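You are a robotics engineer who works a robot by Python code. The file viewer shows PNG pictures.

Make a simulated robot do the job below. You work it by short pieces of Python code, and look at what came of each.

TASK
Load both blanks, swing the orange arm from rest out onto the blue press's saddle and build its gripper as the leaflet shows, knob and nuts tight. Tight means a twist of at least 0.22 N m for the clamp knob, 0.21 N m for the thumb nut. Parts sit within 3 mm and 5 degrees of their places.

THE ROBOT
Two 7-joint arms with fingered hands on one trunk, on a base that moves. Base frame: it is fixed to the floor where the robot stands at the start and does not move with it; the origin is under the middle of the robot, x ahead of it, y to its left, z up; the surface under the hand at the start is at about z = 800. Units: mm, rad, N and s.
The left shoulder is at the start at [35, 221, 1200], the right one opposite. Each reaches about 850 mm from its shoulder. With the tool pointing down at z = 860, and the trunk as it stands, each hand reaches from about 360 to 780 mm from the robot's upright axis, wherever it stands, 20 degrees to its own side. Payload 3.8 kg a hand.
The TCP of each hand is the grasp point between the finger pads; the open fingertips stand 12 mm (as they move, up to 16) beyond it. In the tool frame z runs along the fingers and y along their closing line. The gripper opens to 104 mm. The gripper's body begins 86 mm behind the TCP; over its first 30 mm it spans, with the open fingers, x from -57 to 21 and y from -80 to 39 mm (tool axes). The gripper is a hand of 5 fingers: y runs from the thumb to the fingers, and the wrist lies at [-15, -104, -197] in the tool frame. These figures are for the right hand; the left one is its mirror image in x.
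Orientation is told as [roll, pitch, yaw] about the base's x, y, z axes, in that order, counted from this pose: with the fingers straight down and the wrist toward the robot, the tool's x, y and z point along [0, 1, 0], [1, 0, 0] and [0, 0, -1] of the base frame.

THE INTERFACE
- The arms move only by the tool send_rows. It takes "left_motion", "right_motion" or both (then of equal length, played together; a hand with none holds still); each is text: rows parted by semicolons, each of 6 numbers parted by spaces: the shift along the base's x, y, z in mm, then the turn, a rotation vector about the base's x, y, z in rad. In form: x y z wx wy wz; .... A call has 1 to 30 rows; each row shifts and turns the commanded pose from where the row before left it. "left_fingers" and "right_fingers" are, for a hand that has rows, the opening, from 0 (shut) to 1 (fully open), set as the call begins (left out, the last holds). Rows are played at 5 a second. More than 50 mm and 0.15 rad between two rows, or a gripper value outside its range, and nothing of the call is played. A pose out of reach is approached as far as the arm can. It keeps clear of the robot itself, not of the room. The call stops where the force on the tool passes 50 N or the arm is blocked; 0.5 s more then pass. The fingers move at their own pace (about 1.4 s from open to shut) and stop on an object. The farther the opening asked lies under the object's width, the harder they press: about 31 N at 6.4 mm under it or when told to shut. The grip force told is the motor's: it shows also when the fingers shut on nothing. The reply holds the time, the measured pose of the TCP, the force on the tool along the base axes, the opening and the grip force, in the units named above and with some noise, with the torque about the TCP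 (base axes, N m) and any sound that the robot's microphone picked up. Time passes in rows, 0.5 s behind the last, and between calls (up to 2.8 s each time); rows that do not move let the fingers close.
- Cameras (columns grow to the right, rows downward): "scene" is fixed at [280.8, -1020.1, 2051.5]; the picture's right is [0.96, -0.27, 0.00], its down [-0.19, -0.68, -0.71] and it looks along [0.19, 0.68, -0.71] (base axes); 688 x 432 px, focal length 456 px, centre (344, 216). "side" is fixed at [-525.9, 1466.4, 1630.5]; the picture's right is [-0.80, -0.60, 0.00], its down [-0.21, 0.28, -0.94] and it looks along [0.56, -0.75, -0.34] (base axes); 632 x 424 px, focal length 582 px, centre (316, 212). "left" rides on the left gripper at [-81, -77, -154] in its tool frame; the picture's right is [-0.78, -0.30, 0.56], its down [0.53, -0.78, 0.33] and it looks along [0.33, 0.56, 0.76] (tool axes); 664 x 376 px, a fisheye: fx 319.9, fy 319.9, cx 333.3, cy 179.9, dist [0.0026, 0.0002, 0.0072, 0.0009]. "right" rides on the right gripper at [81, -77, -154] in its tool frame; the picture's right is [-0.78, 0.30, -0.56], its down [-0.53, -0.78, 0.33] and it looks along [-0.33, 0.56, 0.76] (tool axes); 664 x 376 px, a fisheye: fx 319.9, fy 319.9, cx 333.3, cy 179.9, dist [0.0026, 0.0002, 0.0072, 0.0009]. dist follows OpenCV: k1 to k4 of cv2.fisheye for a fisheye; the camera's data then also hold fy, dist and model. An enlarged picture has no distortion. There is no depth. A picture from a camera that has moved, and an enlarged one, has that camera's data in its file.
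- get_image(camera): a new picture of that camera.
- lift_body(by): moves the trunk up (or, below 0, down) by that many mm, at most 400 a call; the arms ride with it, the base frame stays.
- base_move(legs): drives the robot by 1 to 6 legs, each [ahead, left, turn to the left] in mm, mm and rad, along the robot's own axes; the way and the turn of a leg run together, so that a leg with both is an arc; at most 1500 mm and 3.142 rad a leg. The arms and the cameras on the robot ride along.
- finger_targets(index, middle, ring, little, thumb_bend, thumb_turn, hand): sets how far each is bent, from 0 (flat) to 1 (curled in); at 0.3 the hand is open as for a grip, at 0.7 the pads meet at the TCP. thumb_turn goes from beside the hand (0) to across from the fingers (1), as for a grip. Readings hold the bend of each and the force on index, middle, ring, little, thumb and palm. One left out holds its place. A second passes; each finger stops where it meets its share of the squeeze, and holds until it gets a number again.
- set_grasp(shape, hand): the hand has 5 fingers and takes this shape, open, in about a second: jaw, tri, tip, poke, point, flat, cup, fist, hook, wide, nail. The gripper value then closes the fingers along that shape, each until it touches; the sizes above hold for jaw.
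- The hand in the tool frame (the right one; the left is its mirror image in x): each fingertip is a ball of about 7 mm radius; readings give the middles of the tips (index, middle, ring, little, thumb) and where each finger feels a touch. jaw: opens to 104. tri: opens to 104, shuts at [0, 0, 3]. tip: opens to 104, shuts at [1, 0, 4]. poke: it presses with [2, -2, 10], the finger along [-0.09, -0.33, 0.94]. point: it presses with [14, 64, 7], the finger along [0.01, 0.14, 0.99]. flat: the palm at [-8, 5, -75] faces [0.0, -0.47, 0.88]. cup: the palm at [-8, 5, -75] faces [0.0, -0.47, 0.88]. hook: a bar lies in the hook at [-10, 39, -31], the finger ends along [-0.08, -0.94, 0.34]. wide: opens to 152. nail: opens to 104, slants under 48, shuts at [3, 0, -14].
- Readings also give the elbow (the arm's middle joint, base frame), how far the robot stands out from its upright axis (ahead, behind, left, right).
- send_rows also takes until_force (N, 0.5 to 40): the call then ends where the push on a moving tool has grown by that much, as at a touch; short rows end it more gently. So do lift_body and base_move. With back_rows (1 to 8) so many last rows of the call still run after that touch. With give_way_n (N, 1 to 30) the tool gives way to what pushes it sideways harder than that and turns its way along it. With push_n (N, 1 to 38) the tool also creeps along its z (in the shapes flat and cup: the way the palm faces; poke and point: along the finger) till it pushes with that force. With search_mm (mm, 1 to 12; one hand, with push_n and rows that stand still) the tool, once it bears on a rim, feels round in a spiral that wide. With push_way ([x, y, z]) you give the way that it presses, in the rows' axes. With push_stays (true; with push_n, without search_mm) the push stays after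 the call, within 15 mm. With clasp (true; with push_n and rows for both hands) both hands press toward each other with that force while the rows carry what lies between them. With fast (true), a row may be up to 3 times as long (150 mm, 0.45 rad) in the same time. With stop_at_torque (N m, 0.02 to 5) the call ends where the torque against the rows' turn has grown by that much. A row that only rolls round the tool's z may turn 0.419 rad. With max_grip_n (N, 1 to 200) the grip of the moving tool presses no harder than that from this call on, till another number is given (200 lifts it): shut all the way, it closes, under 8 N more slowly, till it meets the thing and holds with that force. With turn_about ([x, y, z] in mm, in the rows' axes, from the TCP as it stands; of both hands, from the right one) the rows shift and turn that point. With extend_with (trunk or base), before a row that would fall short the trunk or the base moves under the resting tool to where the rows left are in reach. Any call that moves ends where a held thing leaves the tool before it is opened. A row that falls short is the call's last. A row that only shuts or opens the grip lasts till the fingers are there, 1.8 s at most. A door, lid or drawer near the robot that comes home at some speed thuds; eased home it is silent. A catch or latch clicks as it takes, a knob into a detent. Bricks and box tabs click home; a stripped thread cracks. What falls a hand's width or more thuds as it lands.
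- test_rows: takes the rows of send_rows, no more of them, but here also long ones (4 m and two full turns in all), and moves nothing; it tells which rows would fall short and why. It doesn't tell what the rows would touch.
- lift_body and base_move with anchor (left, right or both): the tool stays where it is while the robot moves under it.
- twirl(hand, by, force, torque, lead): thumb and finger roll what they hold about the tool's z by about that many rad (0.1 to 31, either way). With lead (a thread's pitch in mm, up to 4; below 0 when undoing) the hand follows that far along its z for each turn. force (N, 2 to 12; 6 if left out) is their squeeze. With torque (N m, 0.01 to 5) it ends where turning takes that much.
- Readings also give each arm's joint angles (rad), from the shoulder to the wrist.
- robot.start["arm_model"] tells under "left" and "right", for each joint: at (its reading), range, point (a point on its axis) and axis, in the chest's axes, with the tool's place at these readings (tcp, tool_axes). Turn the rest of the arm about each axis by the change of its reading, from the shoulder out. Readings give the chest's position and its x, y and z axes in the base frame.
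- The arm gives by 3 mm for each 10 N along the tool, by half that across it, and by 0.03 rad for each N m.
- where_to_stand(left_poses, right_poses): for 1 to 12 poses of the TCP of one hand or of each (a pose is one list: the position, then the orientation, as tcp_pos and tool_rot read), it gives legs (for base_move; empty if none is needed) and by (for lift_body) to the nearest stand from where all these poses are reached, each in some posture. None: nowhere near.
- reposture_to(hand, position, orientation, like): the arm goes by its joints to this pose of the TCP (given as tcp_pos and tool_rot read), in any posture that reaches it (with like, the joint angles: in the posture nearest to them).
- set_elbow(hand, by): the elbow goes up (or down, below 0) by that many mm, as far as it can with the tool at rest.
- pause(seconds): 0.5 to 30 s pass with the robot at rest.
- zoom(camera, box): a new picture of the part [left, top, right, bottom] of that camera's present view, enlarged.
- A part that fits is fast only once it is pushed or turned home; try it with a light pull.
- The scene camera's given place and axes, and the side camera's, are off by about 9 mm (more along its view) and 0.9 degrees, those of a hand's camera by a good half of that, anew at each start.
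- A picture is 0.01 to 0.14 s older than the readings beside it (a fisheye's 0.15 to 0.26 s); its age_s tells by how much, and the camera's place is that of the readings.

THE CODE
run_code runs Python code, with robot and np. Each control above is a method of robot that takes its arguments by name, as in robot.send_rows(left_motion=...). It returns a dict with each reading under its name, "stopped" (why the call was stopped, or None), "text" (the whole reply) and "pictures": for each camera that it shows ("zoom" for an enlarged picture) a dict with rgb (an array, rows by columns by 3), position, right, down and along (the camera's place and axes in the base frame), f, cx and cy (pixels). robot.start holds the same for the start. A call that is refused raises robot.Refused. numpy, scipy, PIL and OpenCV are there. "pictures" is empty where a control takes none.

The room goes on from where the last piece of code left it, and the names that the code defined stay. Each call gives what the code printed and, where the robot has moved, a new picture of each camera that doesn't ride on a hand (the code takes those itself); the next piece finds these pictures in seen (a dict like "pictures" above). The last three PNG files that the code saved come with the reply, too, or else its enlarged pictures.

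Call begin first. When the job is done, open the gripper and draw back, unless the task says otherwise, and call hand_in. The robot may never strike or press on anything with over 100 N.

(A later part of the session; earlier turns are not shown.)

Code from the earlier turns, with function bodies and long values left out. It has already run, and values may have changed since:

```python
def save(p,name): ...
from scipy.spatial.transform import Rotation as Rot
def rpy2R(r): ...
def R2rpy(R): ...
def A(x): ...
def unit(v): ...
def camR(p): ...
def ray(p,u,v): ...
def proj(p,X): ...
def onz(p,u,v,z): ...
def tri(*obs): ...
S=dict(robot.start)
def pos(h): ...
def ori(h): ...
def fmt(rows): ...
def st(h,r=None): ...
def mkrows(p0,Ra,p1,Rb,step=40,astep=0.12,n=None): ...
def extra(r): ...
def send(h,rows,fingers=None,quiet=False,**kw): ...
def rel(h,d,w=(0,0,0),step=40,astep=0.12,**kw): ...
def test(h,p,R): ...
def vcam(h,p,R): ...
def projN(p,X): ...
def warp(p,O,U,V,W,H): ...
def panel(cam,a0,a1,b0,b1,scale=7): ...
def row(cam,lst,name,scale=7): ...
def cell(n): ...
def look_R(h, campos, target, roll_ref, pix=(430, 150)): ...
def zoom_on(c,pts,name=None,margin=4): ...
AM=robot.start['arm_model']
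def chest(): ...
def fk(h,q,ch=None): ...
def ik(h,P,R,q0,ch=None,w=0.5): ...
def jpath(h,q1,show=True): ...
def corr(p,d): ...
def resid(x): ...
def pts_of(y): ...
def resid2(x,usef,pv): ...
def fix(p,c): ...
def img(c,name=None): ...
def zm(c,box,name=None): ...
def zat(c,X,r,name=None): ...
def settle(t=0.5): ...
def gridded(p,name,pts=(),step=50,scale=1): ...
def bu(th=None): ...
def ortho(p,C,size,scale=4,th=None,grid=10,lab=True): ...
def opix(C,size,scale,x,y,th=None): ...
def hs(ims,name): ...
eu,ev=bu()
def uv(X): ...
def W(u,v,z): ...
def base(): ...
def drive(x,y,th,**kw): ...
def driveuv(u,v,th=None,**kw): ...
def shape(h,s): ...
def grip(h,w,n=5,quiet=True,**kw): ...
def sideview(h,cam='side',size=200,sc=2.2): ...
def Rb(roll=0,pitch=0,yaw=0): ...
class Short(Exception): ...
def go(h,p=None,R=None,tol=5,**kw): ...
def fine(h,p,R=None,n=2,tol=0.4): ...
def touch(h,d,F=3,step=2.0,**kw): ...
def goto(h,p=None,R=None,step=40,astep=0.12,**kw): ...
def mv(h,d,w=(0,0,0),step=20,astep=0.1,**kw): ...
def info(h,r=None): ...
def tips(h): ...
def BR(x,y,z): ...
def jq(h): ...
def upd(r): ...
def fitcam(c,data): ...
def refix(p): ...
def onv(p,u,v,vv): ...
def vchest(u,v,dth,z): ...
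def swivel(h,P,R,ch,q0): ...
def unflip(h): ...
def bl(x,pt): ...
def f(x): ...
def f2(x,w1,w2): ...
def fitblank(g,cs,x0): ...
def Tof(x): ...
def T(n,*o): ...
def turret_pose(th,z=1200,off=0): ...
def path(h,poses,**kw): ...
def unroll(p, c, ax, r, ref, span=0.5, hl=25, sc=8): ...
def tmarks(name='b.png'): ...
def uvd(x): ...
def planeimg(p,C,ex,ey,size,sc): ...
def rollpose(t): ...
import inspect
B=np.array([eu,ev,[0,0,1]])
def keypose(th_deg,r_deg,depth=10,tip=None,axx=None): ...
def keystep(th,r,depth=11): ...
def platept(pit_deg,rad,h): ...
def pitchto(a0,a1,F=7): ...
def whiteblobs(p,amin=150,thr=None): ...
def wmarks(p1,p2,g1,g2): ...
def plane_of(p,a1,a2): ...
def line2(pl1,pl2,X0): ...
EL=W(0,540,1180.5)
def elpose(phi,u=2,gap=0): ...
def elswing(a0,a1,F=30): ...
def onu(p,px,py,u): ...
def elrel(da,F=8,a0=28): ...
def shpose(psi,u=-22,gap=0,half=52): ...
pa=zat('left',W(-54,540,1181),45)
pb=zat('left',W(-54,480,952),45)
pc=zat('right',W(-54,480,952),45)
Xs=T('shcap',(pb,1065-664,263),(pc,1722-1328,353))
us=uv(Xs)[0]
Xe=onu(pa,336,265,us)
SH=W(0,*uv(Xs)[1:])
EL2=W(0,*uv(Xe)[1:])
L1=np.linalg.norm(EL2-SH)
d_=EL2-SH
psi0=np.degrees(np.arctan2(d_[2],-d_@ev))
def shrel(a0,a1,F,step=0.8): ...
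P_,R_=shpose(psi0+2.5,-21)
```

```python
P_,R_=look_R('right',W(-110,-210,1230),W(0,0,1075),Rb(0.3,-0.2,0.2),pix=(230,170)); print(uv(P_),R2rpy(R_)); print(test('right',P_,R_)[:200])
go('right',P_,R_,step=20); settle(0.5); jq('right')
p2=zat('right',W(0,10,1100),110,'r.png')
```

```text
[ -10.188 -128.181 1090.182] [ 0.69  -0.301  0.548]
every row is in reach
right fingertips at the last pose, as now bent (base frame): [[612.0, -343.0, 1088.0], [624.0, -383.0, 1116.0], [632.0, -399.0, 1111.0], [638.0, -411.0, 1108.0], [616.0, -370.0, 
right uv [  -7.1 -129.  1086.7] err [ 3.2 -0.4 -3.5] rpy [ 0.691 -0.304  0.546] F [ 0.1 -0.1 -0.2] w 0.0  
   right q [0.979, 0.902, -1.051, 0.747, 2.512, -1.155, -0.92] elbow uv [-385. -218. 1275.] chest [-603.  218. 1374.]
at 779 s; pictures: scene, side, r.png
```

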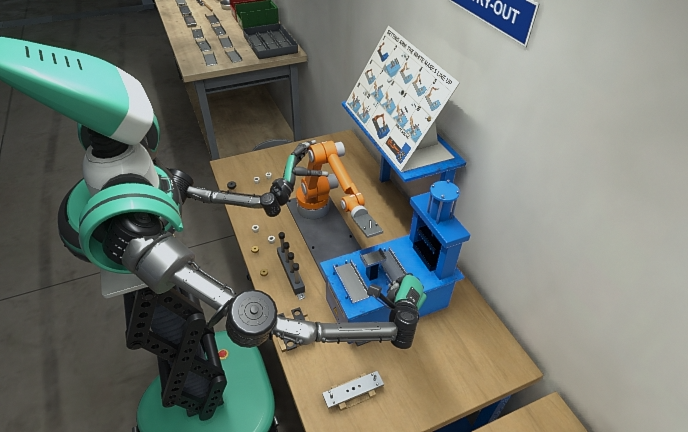

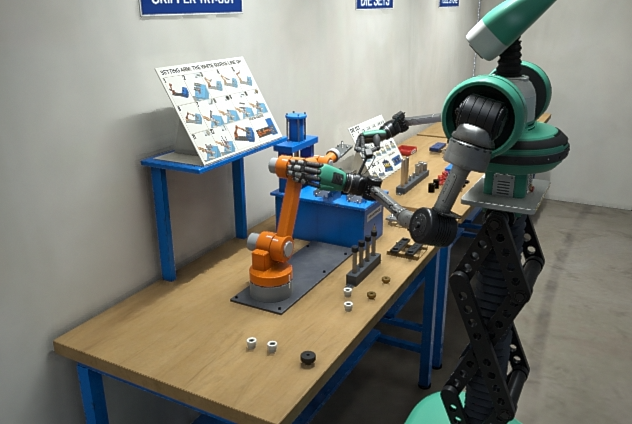

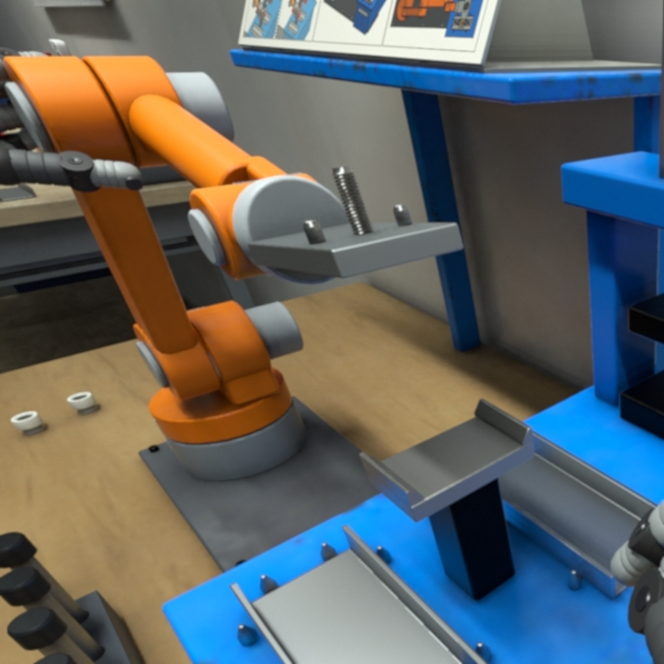

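```python
shrel(psi0-41,psi0-49,6,step=0.6)
p2=zat('right',W(0,5,1080),70,'r.png'); ps=zat('side',W(0,500,975),50,'s.png')
```

```text
left uv [ -24.4  337.  1149.5] rpy [-1.583 -0.589  1.722] F [-4.6  5.3  8. ] M [0.12 0.07 0.  ] w 100.3 g 0.1 ff [11.2, 0.0, 0.1, 0.0, 0.0, 0.1] 
  tips [[-6.2, 57.2, 2.7], [11.4, 59.3, 3.1], [27.1, 59.7, -0.1], [42.6, 57.2, -18.9], [-0.5, -59.9, 1.8]] touch [[-5.2, 48.2, -18.3], None, None, None, None]
at 782 s; pictures: scene, side, r.png, s.png
```

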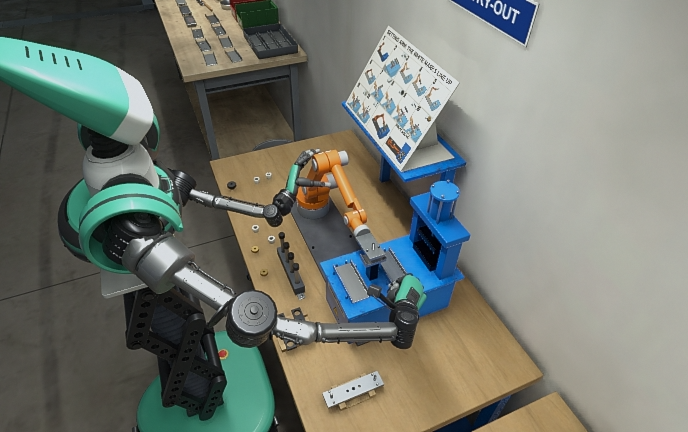

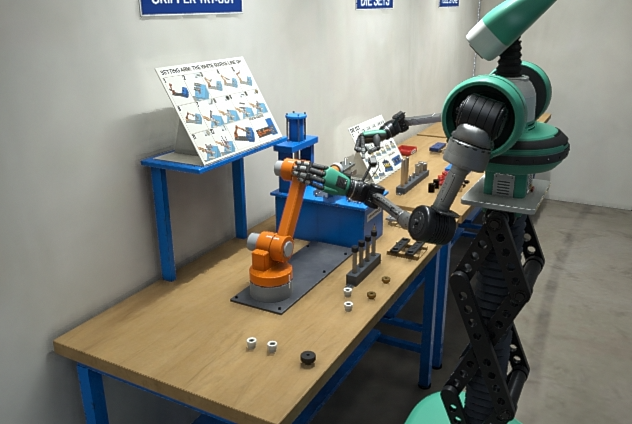

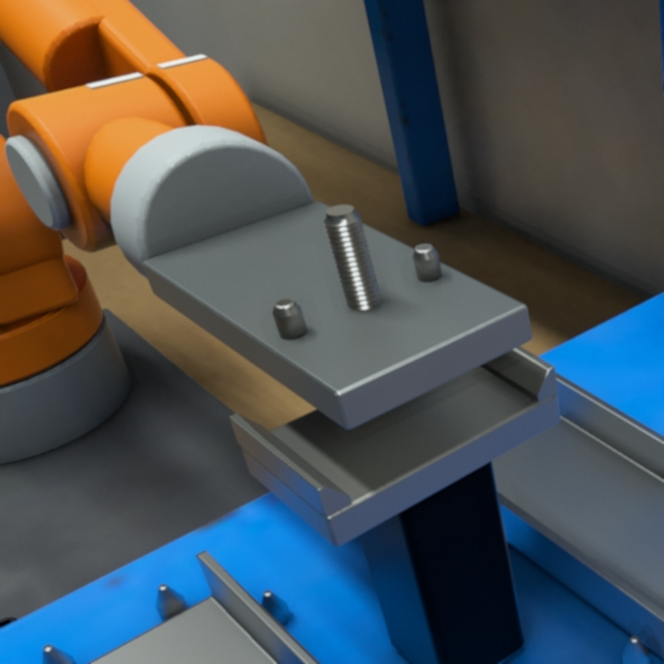

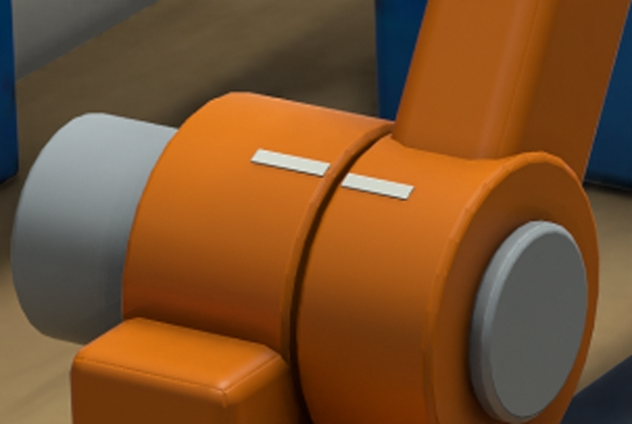

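```python
shrel(psi0-49,psi0-53.5,4,step=0.2); settle(0.5); info('left')
p2=zat('right',W(0,5,1075),70,'r.png'); ps=zat('side',W(0,500,975),50,'s.png')
```

```text
left uv [ -25.5  330.2 1144. ] rpy [-1.588 -0.64   1.726] F [-4.3  6.1  5.8] M [0.03 0.   0.  ] w 100.3 g 0.1 ff [8.8, 0.0, 0.0, 0.0, 0.1, 0.1] stopped in row 16 (left hand): the force on the tool changed by as much as was asked; the commanded pose now lies on the row's line, as far along as the tool got
  tips [[-5.2, 54.6, 4.1], [11.4, 59.3, 3.1], [27.1, 59.7, -0.1], [42.6, 57.2, -18.9], [-0.5, -59.9, 1.8]] touch [[-5.4, 46.4, -16.8], None, None, None, None]
left uv [ -23.8  330.6 1143.4] rpy [-1.587 -0.638  1.727] F [-4.7  5.1  5.5] M [-0.04 -0.02  0.02] w 100.5 g 0.0 ff [9.4, 0.1, 0.0, 0.0, 0.0, 0.0]
at 786 s; pictures: scene, side, r.png, s.png
```

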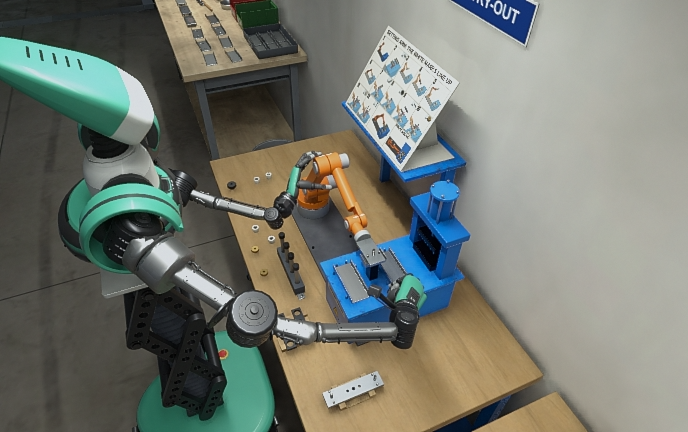

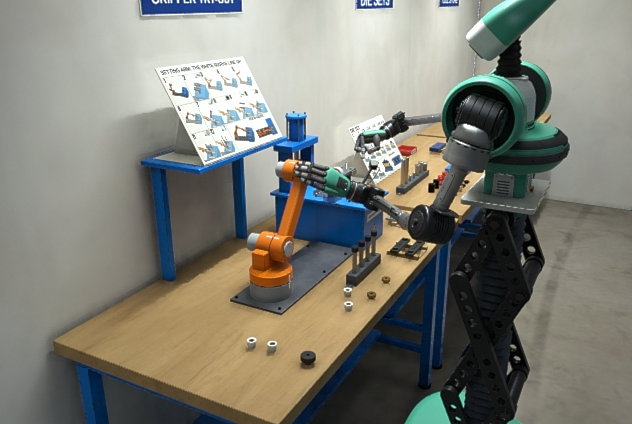

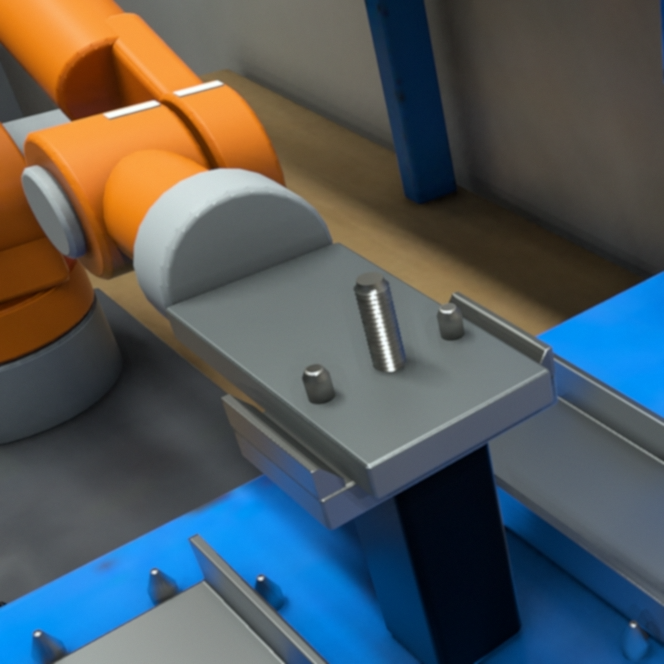

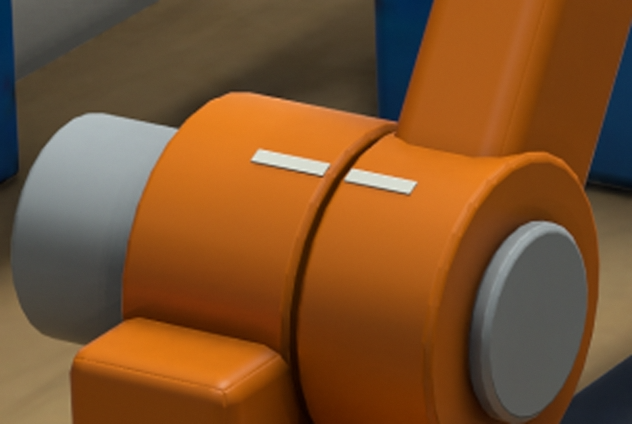

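```python
pa=zat('right',W(-10,-15,1068),35)
shrel(psi0-52,psi0-53.5,5,step=0.15); settle(0.5); info('left')
pb=zat('right',W(-10,-15,1068),35); hs([pa['rgb'],pb['rgb']],'a.png'); ps=zat('side',W(0,500,975),36,'s.png')
```

```text
left uv [ -24.   330.7 1143.5] rpy [-1.585 -0.656  1.728] F [-4.3  5.9  6.3] M [0.01 0.01 0.  ] w 100.5 g 0.0 ff [9.0, 0.0, 0.0, 0.1, 0.0, 0.0] stopped in row 9 (left hand): the force on the tool changed by as much as was asked; the commanded pose now lies on the row's line, as far along as the tool got
  tips [[-4.8, 54.6, 4.2], [11.4, 59.3, 3.1], [27.1, 59.7, -0.1], [42.6, 57.2, -18.9], [-0.5, -59.9, 1.8]] touch [[-4.9, 44.7, -18.6], None, None, None, None]
left uv [ -24.   330.8 1143.5] rpy [-1.584 -0.658  1.728] F [-3.9  5.5  6.4] M [-0.01  0.03  0.03] w 100.5 g 0.0 ff [8.7, 0.0, 0.0, 0.0, 0.0, 0.0]
at 789 s; pictures: scene, side, a.png, s.png
```

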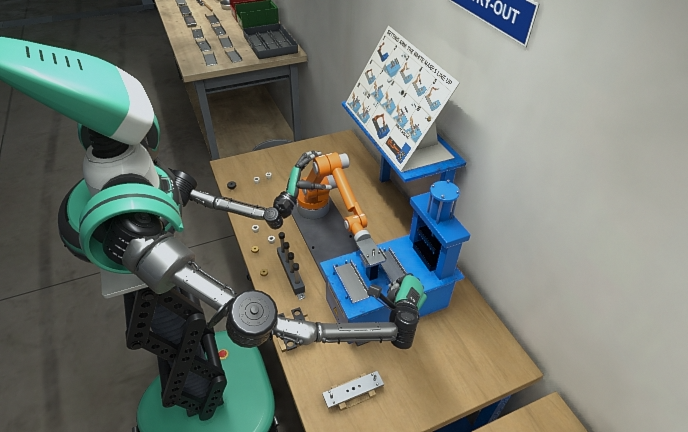

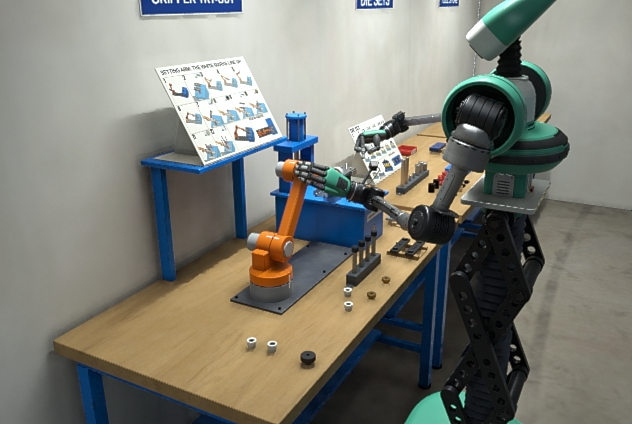

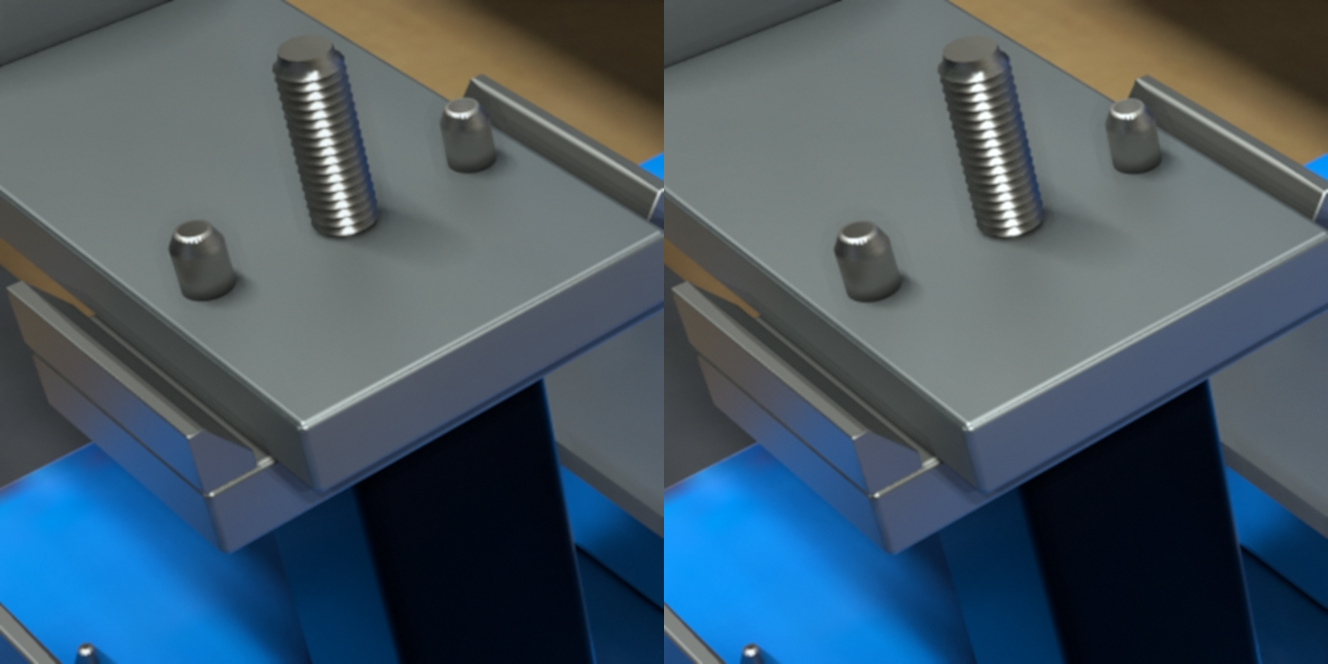

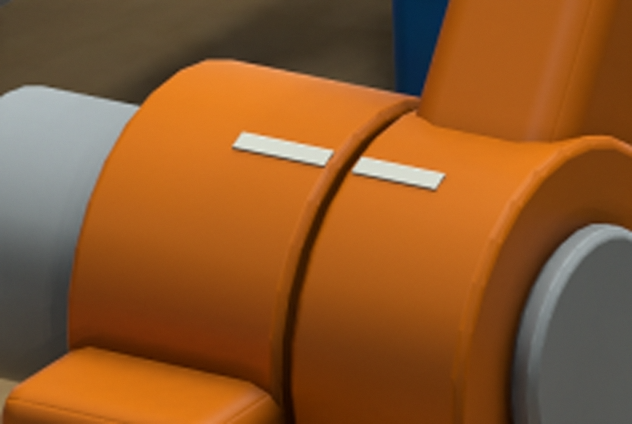

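```python
P_,R_=shpose(psi0-52,-24,16); go('left',P_,R_,step=6)
P_,R_=shpose(psi0-52,-130,16); go('left',P_,R_,step=15)
P_,R_=look_R('left',W(-190,170,1270),W(0,10,1075),Rb(0,-0.45,-0.3),pix=(440,170)); print(uv(P_),R2rpy(R_)); print(test('left',P_,R_)[:100])
```

```text
left uv [ -24.6  336.  1144.4] err [-0.3 -1.7 -0.3] rpy [-1.569 -0.654  1.7  ] F [-2.5  1.5  4.2] w 101.0  
left uv [-127.2  337.6 1141.8] err [ 2.7  0.3 -2.9] rpy [-1.563 -0.633  1.705] F [ 0.1  1.  -0.2] w 101.2  
[ -47.726  143.544 1146.451] [-0.24  -0.414 -0.339]
left hand would fall short: row 8, 9, 10 (row 8: joint 5 at its end (1 is at the shoulder); short by
at 793 s; pictures: scene, side
```

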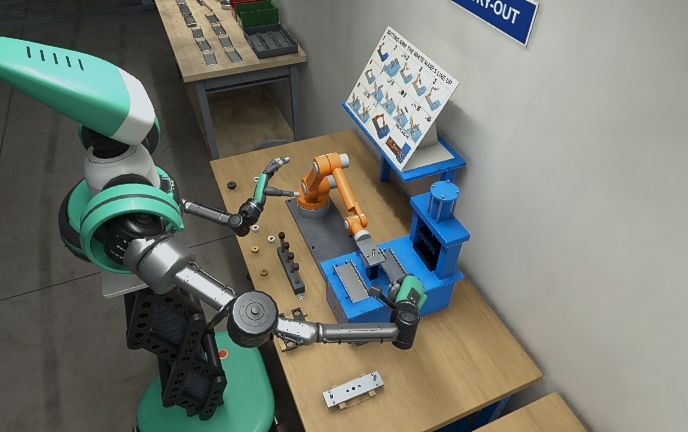

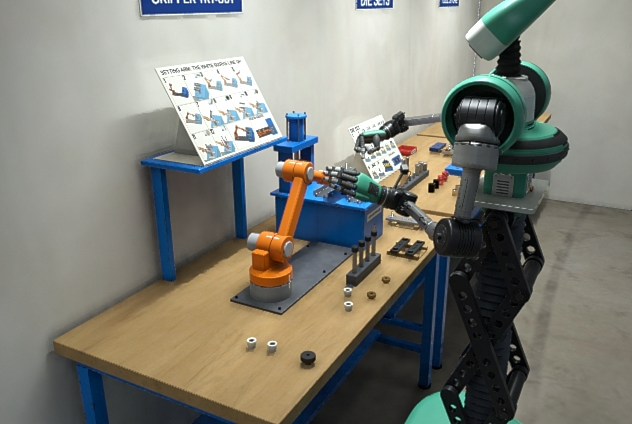

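```python
jq('left'); jq('right')
am=robot.start['arm_model']; print([ (np.round(j['range'],2)) for j in am['left']['joints']] if 'joints' in am['left'] else am['left'].keys())
a1=zat('side',W(0,365,1175),40); a2=zat('side',W(-66,513,860),40); a3=zat('right',W(15,140,1095),35)
hs([a1['rgb'],a2['rgb'],a3['rgb'][120:544]],'a.png')
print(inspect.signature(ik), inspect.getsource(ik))
```

```text
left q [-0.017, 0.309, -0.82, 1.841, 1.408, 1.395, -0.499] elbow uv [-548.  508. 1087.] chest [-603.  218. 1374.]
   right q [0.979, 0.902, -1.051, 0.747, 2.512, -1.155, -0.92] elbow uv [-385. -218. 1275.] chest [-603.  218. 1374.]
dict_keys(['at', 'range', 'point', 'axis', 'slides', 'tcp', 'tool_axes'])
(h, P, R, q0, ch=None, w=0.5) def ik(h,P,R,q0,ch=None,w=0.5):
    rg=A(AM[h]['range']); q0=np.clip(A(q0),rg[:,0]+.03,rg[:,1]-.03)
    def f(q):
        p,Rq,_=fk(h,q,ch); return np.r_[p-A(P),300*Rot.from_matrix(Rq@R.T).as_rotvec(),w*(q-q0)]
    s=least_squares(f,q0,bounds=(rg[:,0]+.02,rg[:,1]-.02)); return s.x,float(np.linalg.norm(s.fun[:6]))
at 793 s; pictures: a.png
```

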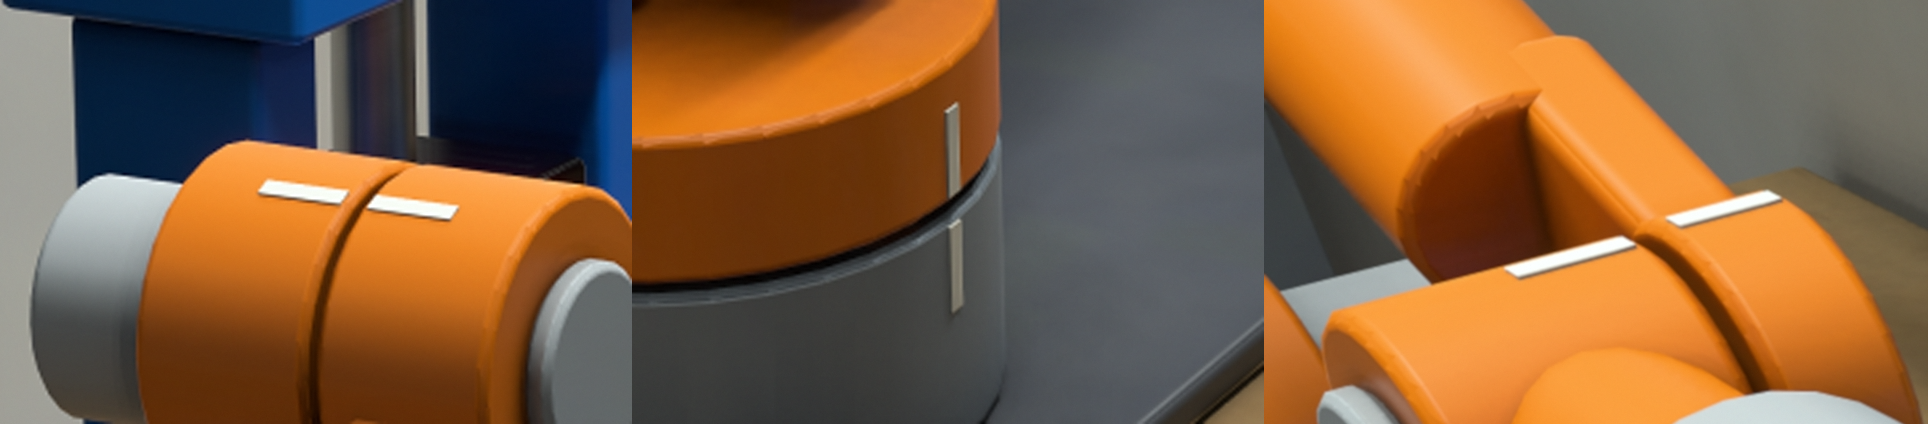

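```python
print(np.round(AM['left']['range'],2).tolist(),np.round(AM['right']['range'],2).tolist())
go('left',W(-130,420,1160),Rb(0,-1.57,0),step=20); jq('left')
go('left',W(-150,400,1150),Rb(0,-0.7,0),step=20); jq('left')
```

```text
[[-1.15, 2.97], [-0.4, 2.57], [-2.57, 2.57], [0.03, 2.51], [-2.86, 2.86], [-2.01, 2.01], [-3.0, 3.0]] [[-1.15, 2.97], [-0.4, 2.57], [-2.57, 2.57], [0.03, 2.51], [-2.86, 2.86], [-2.01, 2.01], [-3.0, 3.0]]
left uv [-130.6  419.1 1159.8] err [-0.5 -1.  -0.2] rpy [ 1.668 -1.566 -1.528] F [ 0.3 -1.1  1.3] w 101.2  
   left q [-0.063, 0.867, -0.742, 1.965, 1.236, 1.192, -0.848] elbow uv [-551.  651. 1167.] chest [-601.  216. 1372.]
left uv [-147.6  400.  1149.9] err [ 2.3  0.3 -0.1] rpy [ 0.005 -0.705  0.138] F [-0.4 -0.3 -0.3] w 101.2  
   left q [-0.047, 1.059, -0.534, 2.51, 2.704, 1.073, -1.822] elbow uv [-545.  686. 1219.] chest [-601.  217. 1372.]
at 797 s; pictures: scene, side
```

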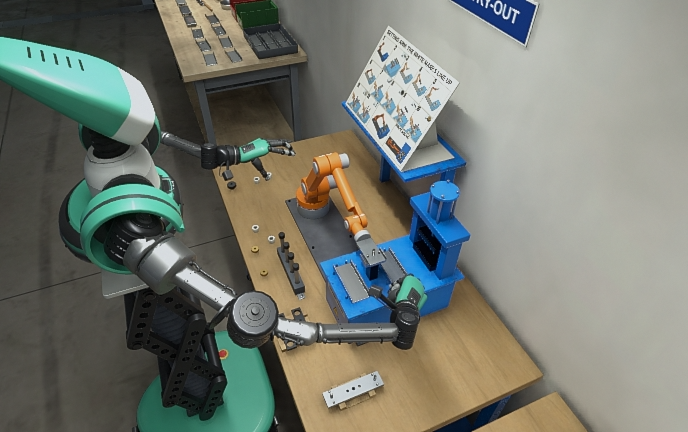

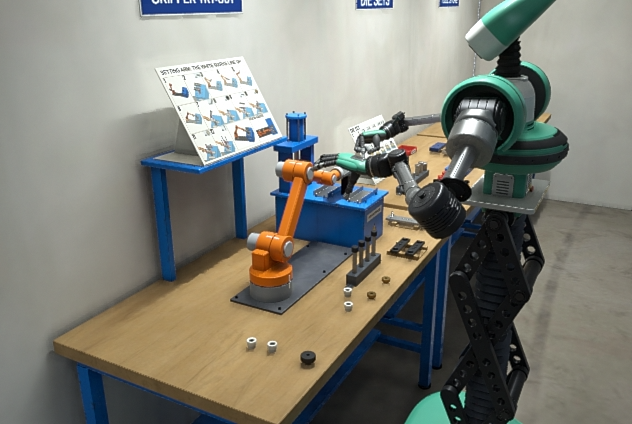

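```python
go('left',W(-130,440,1160),Rb(0,-1.57,0),step=20); jq('left')
upd(robot.set_elbow(hand='left',by=-120)); jq('left')
go('left',W(-140,440,1160),Rb(0,-1.25,0),step=20); jq('left')
```

```text
left uv [-131.   441.4 1161.5] err [-1.2  1.2  1.5] rpy [-1.159 -1.564  1.294] F [0.5 0.  0.2] w 101.2  
   left q [-0.14, 0.887, -0.642, 1.97, 1.216, 1.166, -0.777] elbow uv [-565.  654. 1174.] chest [-601.  217. 1372.]
   left q [-0.429, 0.194, -0.054, 1.974, 0.311, 0.691, -0.19] elbow uv [-656.  491. 1102.] chest [-601.  216. 1372.]
left uv [-140.8  439.2 1161.5] err [-0.7 -0.9  1.5] rpy [ 0.006 -1.245  0.132] F [-1.2  0.9  0. ] w 101.2  
   left q [-0.553, 0.124, 0.016, 2.255, 0.405, 0.202, -0.305] elbow uv [-690.  474. 1110.] chest [-602.  218. 1375.]
at 802 s; pictures: scene, side
```

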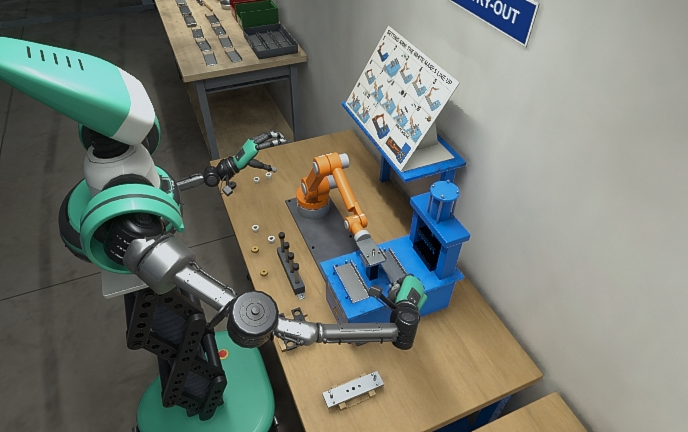

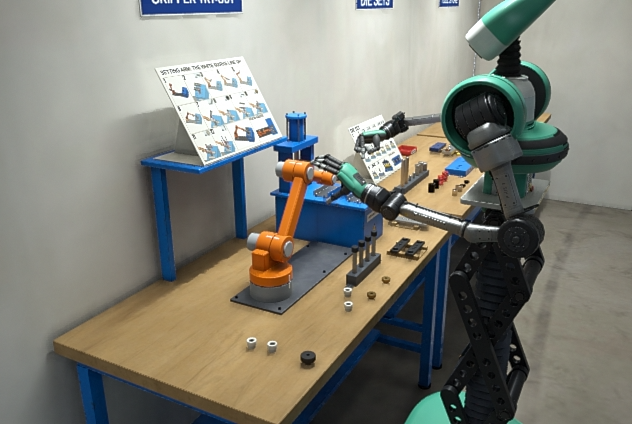

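```python
def qnow(h): return A(S[h+'_joints']) if h+'_joints' in S else None
print([k for k in S if 'joint' in k])
```

```text
['left_joint angles', 'right_joint angles', "left joints allow a turn about the tool's z of", "right joints allow a turn about the tool's z of"]
at 802 s; pictures: none, as the robot has not moved
```

```python
def qn(h): return A(S[h+'_joint angles'])
def jpath(h,q1,n=14,run=True):
    q0=qn(h); ps_=[fk(h,q0+(A(q1)-q0)*s_)[:2] for s_ in np.linspace(0,1,n+1)]
    if not run: return [uv(p_[0]).round() for p_ in ps_]
    rows=[np.r_[ps_[i+1][0]-ps_[i][0],Rot.from_matrix(ps_[i+1][1]@ps_[i][1].T).as_rotvec()] for i in range(n)]
    r=send(h,rows,quiet=True); info(h,r); jq(h)
q1=[-0.4,0.1,0.0,2.2,0.0,0.15,0.0]; print(jpath('left',q1,4,False)); jpath('left',q1,5)
q1=[-0.15,0.15,0.0,2.15,0.0,-0.75,0.0]; print(jpath('left',q1,6,False))
```

```text
[array([-141.,  441., 1162.]), array([-132.,  436., 1169.]), array([-123.,  431., 1175.]), array([-114.,  427., 1181.]), array([-105.,  424., 1188.])]
left uv [-104.   421.6 1187. ] rpy [ 0.342 -1.286 -0.222] F [ 0.1 -0.1  0.1] M [ 0.   -0.02  0.  ] w 101.2 g 0.1 ff [0.0, 0.0, 0.0, 0.1, 0.0, 0.0] 
   left q [-0.4, 0.148, -0.023, 2.203, 0.36, 0.159, -0.342] elbow uv [-651.  479. 1095.] chest [-602.  217. 1376.]
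[array([-105.,  423., 1189.]), array([ -92.,  418., 1171.]), array([ -82.,  417., 1153.]), array([ -74.,  421., 1135.]), array([ -69.,  429., 1118.]), array([ -67.,  441., 1102.]), array([ -68.,  455., 1089.])]
at 803 s; pictures: scene, side
```

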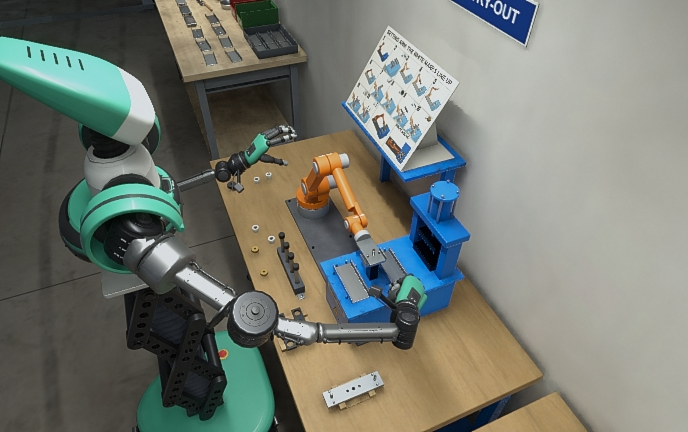

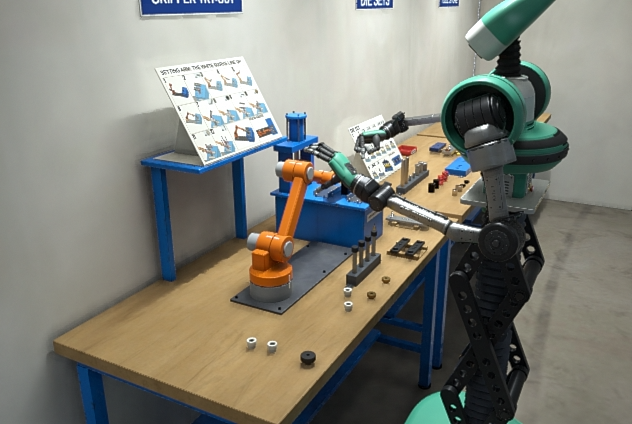

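```python
q1=[-0.45,0.15,-0.02,2.25,0.3,-0.7,-0.3]; pp=jpath('left',q1,6,False); print(pp)
if max(p_[0] for p_ in pp)<-100: jpath('left',q1,10)
```

```text
[array([-105.,  423., 1189.]), array([-104.,  415., 1159.]), array([-108.,  409., 1128.]), array([-115.,  404., 1097.]), array([-128.,  400., 1067.]), array([-144.,  397., 1039.]), array([-164.,  397., 1013.])]
left uv [-164.3  396.5 1011.3] rpy [ 0.111 -0.457 -0.193] F [-0.1 -0.1 -0.3] M [0.03 0.   0.  ] w 101.2 g 0.0 ff [0.1, 0.1, 0.0, 0.1, 0.0, 0.1] 
   left q [-0.457, 0.227, -0.045, 2.251, 0.265, -0.667, -0.199] elbow uv [-658.  501. 1105.] chest [-602.  218. 1375.]
at 806 s; pictures: scene, side
```

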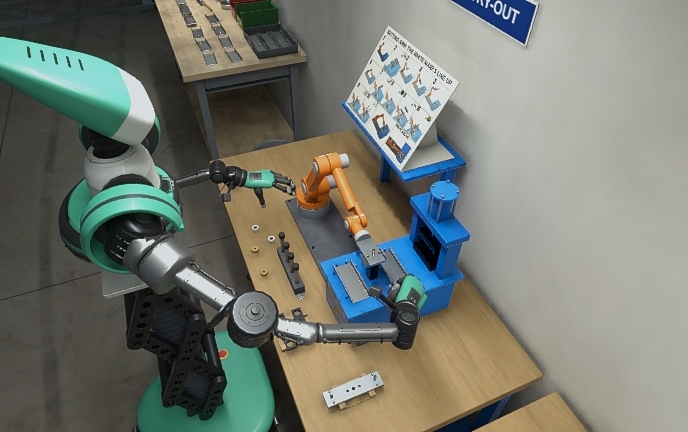

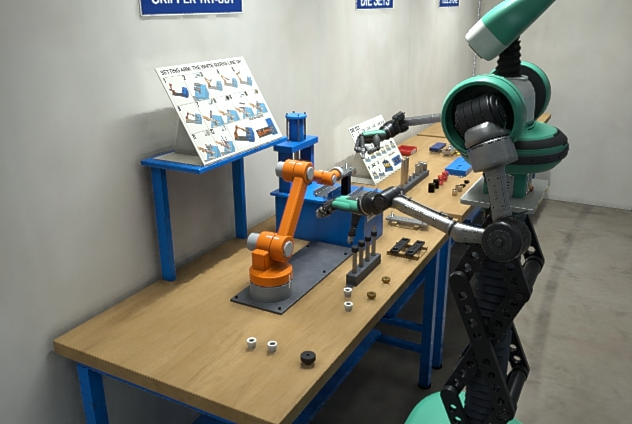

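```python
go('left',W(-150,420,1130),Rb(0,-0.45,-0.2),step=25); jq('left')
go('right',W(-80,-110,1100),Rb(0.2,-0.1,0.7),step=25); jq('right')
driveuv(-571,20); print(base()); jq('left'); jq('right')
for P_,R_ in [(W(-159,-239,930),Rb(0,0,1.57)),(W(-159,-239,818),Rb(0,0,1.57)),(W(0,0,1130),Rb(0,0,1.57))]:
    print(test('right',P_,R_)[:160])
```

```text
left uv [-146.9  419.8 1128.9] err [ 3.1  0.2 -1.1] rpy [ 0.001 -0.441 -0.06 ] F [-0.5 -0.4  0.2] w 101.2  
   left q [-0.239, 0.237, 0.073, 2.452, 0.339, -1.112, -0.028] elbow uv [-601.  507. 1092.] chest [-601.  218. 1375.]
right uv [ -80.7 -109.7 1101.7] err [-0.7  0.2  1.7] rpy [ 0.2   -0.1    0.837] F [ 0.4 -0.3  0. ] w 0.0  
   right q [1.025, 1.286, -1.171, 1.541, 2.032, -0.895, -0.656] elbow uv [-463. -277. 1325.] chest [-602.  218. 1375.]
base [  35.    -278.8      0.136] uv [-573.326   16.364    0.   ]  None
[  35.    -278.8      0.136]
   left q [-0.239, 0.237, 0.075, 2.454, 0.34, -1.112, -0.03] elbow uv [-598.  312. 1092.] chest [-601.   21. 1374.]
   right q [1.025, 1.283, -1.171, 1.539, 2.03, -0.894, -0.656] elbow uv [-467. -474. 1326.] chest [-601.   21. 1374.]
every row is in reach
right fingertips at the last pose, as now bent (base frame): [[478.0, -479.0, 928.0], [490.0, -479.0, 977.0], [507.0, -480.0, 985.0], [519
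every row is in reach
right fingertips at the last pose, as now bent (base frame): [[478.0, -479.0, 816.0], [490.0, -479.0, 865.0], [507.0, -480.0, 873.0], [519
every row is in reach
right fingertips at the last pose, as now bent (base frame): [[602.0, -220.0, 1128.0], [614.0, -220.0, 1177.0], [631.0, -221.0, 1185.0], [
at 812 s; pictures: scene, side
```

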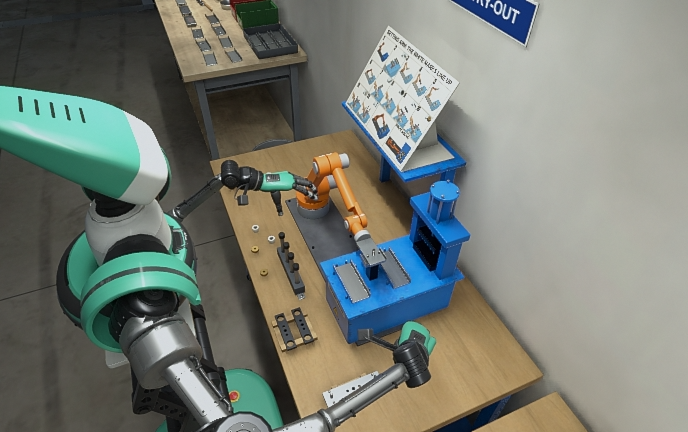

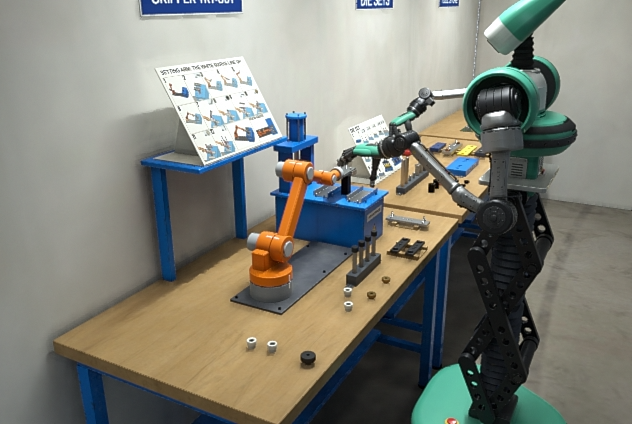

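```python
shape('right','jaw'); grip('right',70,n=5)
go('right',W(-40,-200,1160),Rb(0,0,1.2),step=25)
go('right',W(0,-15,1160),Rb(0,0,np.pi/2),step=20); jq('right')
settle(0.5)
p1=zat('left',W(0,0,1075),60,'l.png'); p2=zat('right',W(0,0,1075),50,'r.png'); p3=img('right','r2.png')
```

```text
right uv [ -40.6 -200.2 1158.5] err [-0.6 -0.3 -1.5] rpy [-0.002 -0.001  1.344] F [0.7 0.3 0.3] w 70.8  
right uv [   0.4  -12.6 1161.9] err [0.1 2.5 1.9] rpy [-0.001  0.004  1.708] F [-0.2 -0.3  0.3] w 70.8  
   right q [1.381, 0.3, -1.216, 0.904, 1.792, -1.349, -1.049] elbow uv [-278. -262. 1330.] chest [-601.   16. 1375.]
at 819 s; pictures: scene, side, l.png, r.png, r2.png
```

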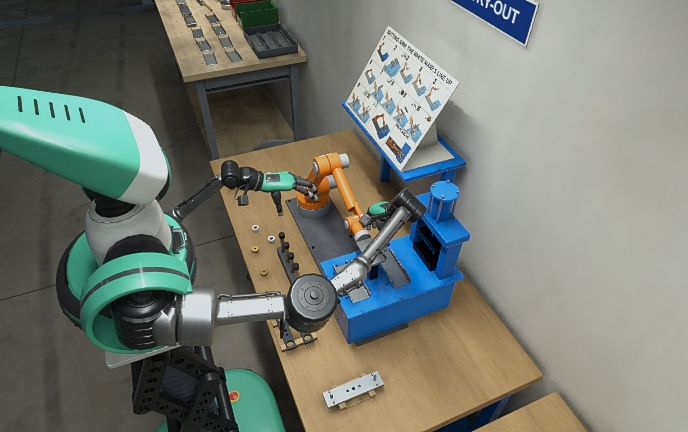

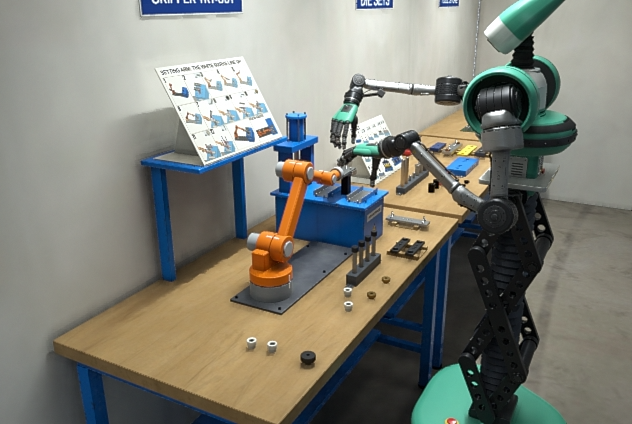

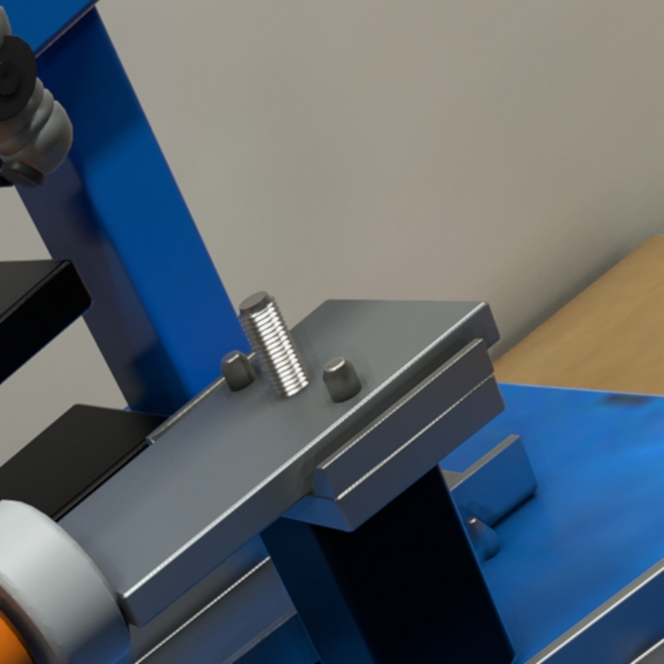

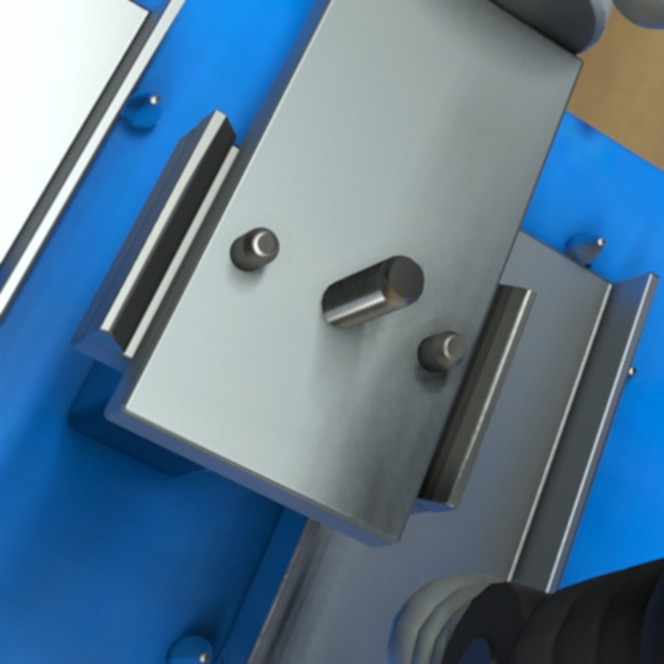

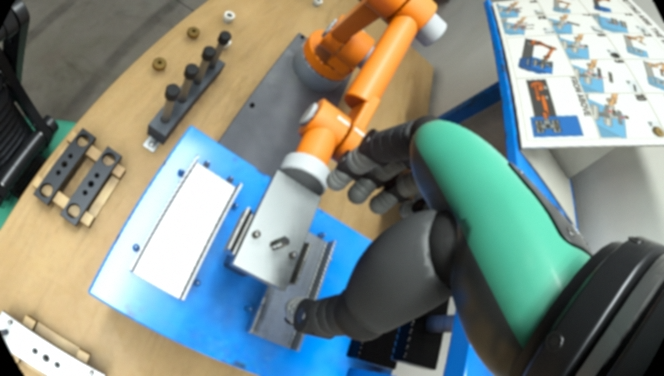

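```python
ST=T('studtop',(p1,253,301),(p2,405,277)); DN=T('dn',(p1,334,364),(p2,263,243)); DF=T('df',(p1,230,356),(p2,455,347))
c1=T('tip near',(p1,483,302),(p2,126,408)); c2=T('tip far',(p1,328,300),(p2,399,540))
print('dowel line',B@unit(DF-DN),np.linalg.norm(DF-DN),'tip edge',B@unit(c2-c1),np.linalg.norm(c2-c1))
pPL=(p1,p2)
go('right',W(-60,-215,1120),Rb(0,0,np.pi/2),step=25)
go('right',W(-159,-260,930),Rb(0,0,np.pi/2),step=25); jq('right'); settle(0.5)
pa=zat('right',W(-159,-239,816),105,'r.png'); p3=img('right','r2.png')
```

```text
studtop [  -1.7    0.  1095.7] [0.3, 0.3]
dn [ -19.6   -0.1 1079.9] [0.1, 0.1]
df [  16.4   -0.  1079.9] [0.3, 0.3]
tip near [ -25.3  -29.2 1071.8] [0.3, 0.3]
tip far [  22.8  -29.1 1071.6] [0.6, 0.6]
dowel line [1.    0.003 0.   ] 36.08664481180444 tip edge [ 1.     0.003 -0.004] 48.12557079854977
right uv [ -58.6 -215.9 1119.4] err [ 1.5 -0.7 -0.6] rpy [0.002 0.    1.706] F [-0.4  0.3  0.3] w 70.8  
right uv [-161.4 -261.3  929.2] err [-2.2 -1.7 -0.8] rpy [0.001 0.003 1.715] F [-0.2  0.5 -0.7] w 70.8  
   right q [0.799, 1.054, -1.234, 1.421, 1.957, -1.045, -1.536] elbow uv [-437. -445. 1260.] chest [-602.   18. 1374.]
at 825 s; pictures: scene, side, r.png, r2.png
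```

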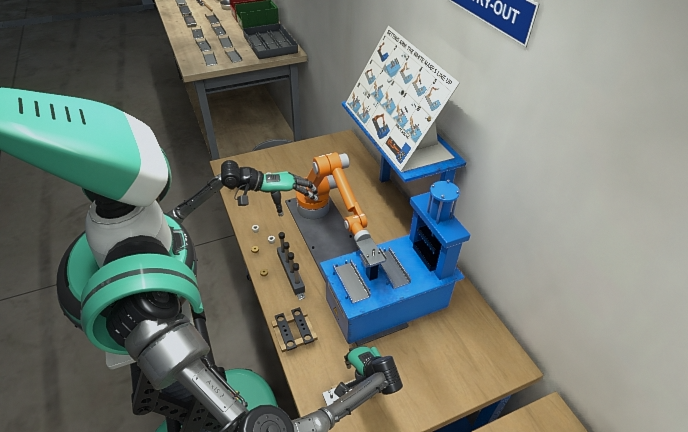

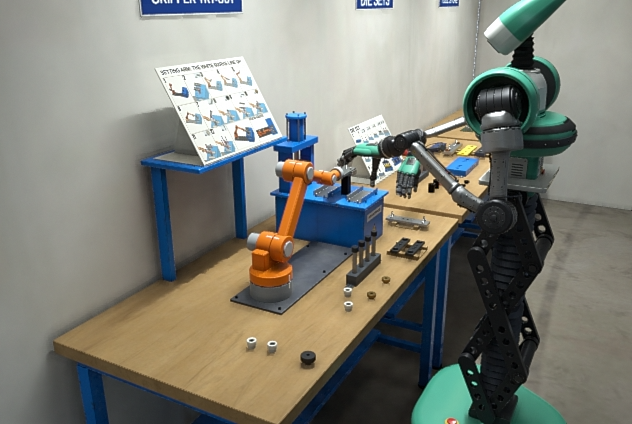

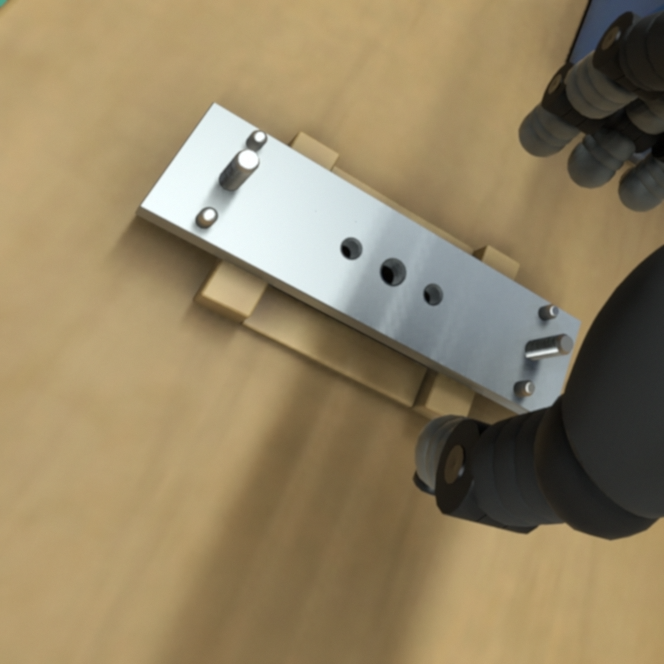

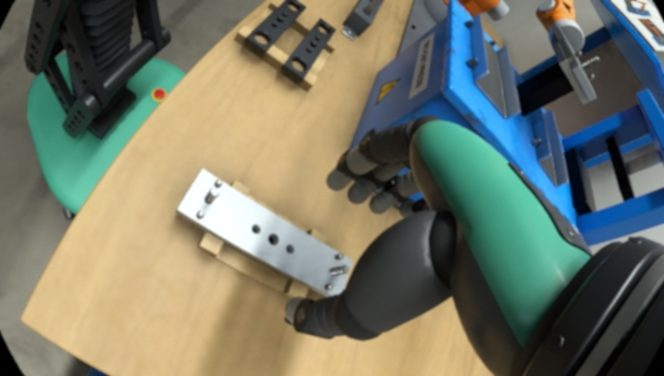

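```python
go('right',W(-40,-250,900),Rb(0,0,np.pi/2),step=25); settle(0.5)
pb=zat('right',W(-159,-239,816),105,'r.png')
```

```text
right uv [ -40.9 -248.9  901.4] err [-1.1  0.9  1.4] rpy [-0.001 -0.005  1.716] F [-0.5  0.2  0.4] w 70.8
at 827 s; pictures: scene, side, r.png
```

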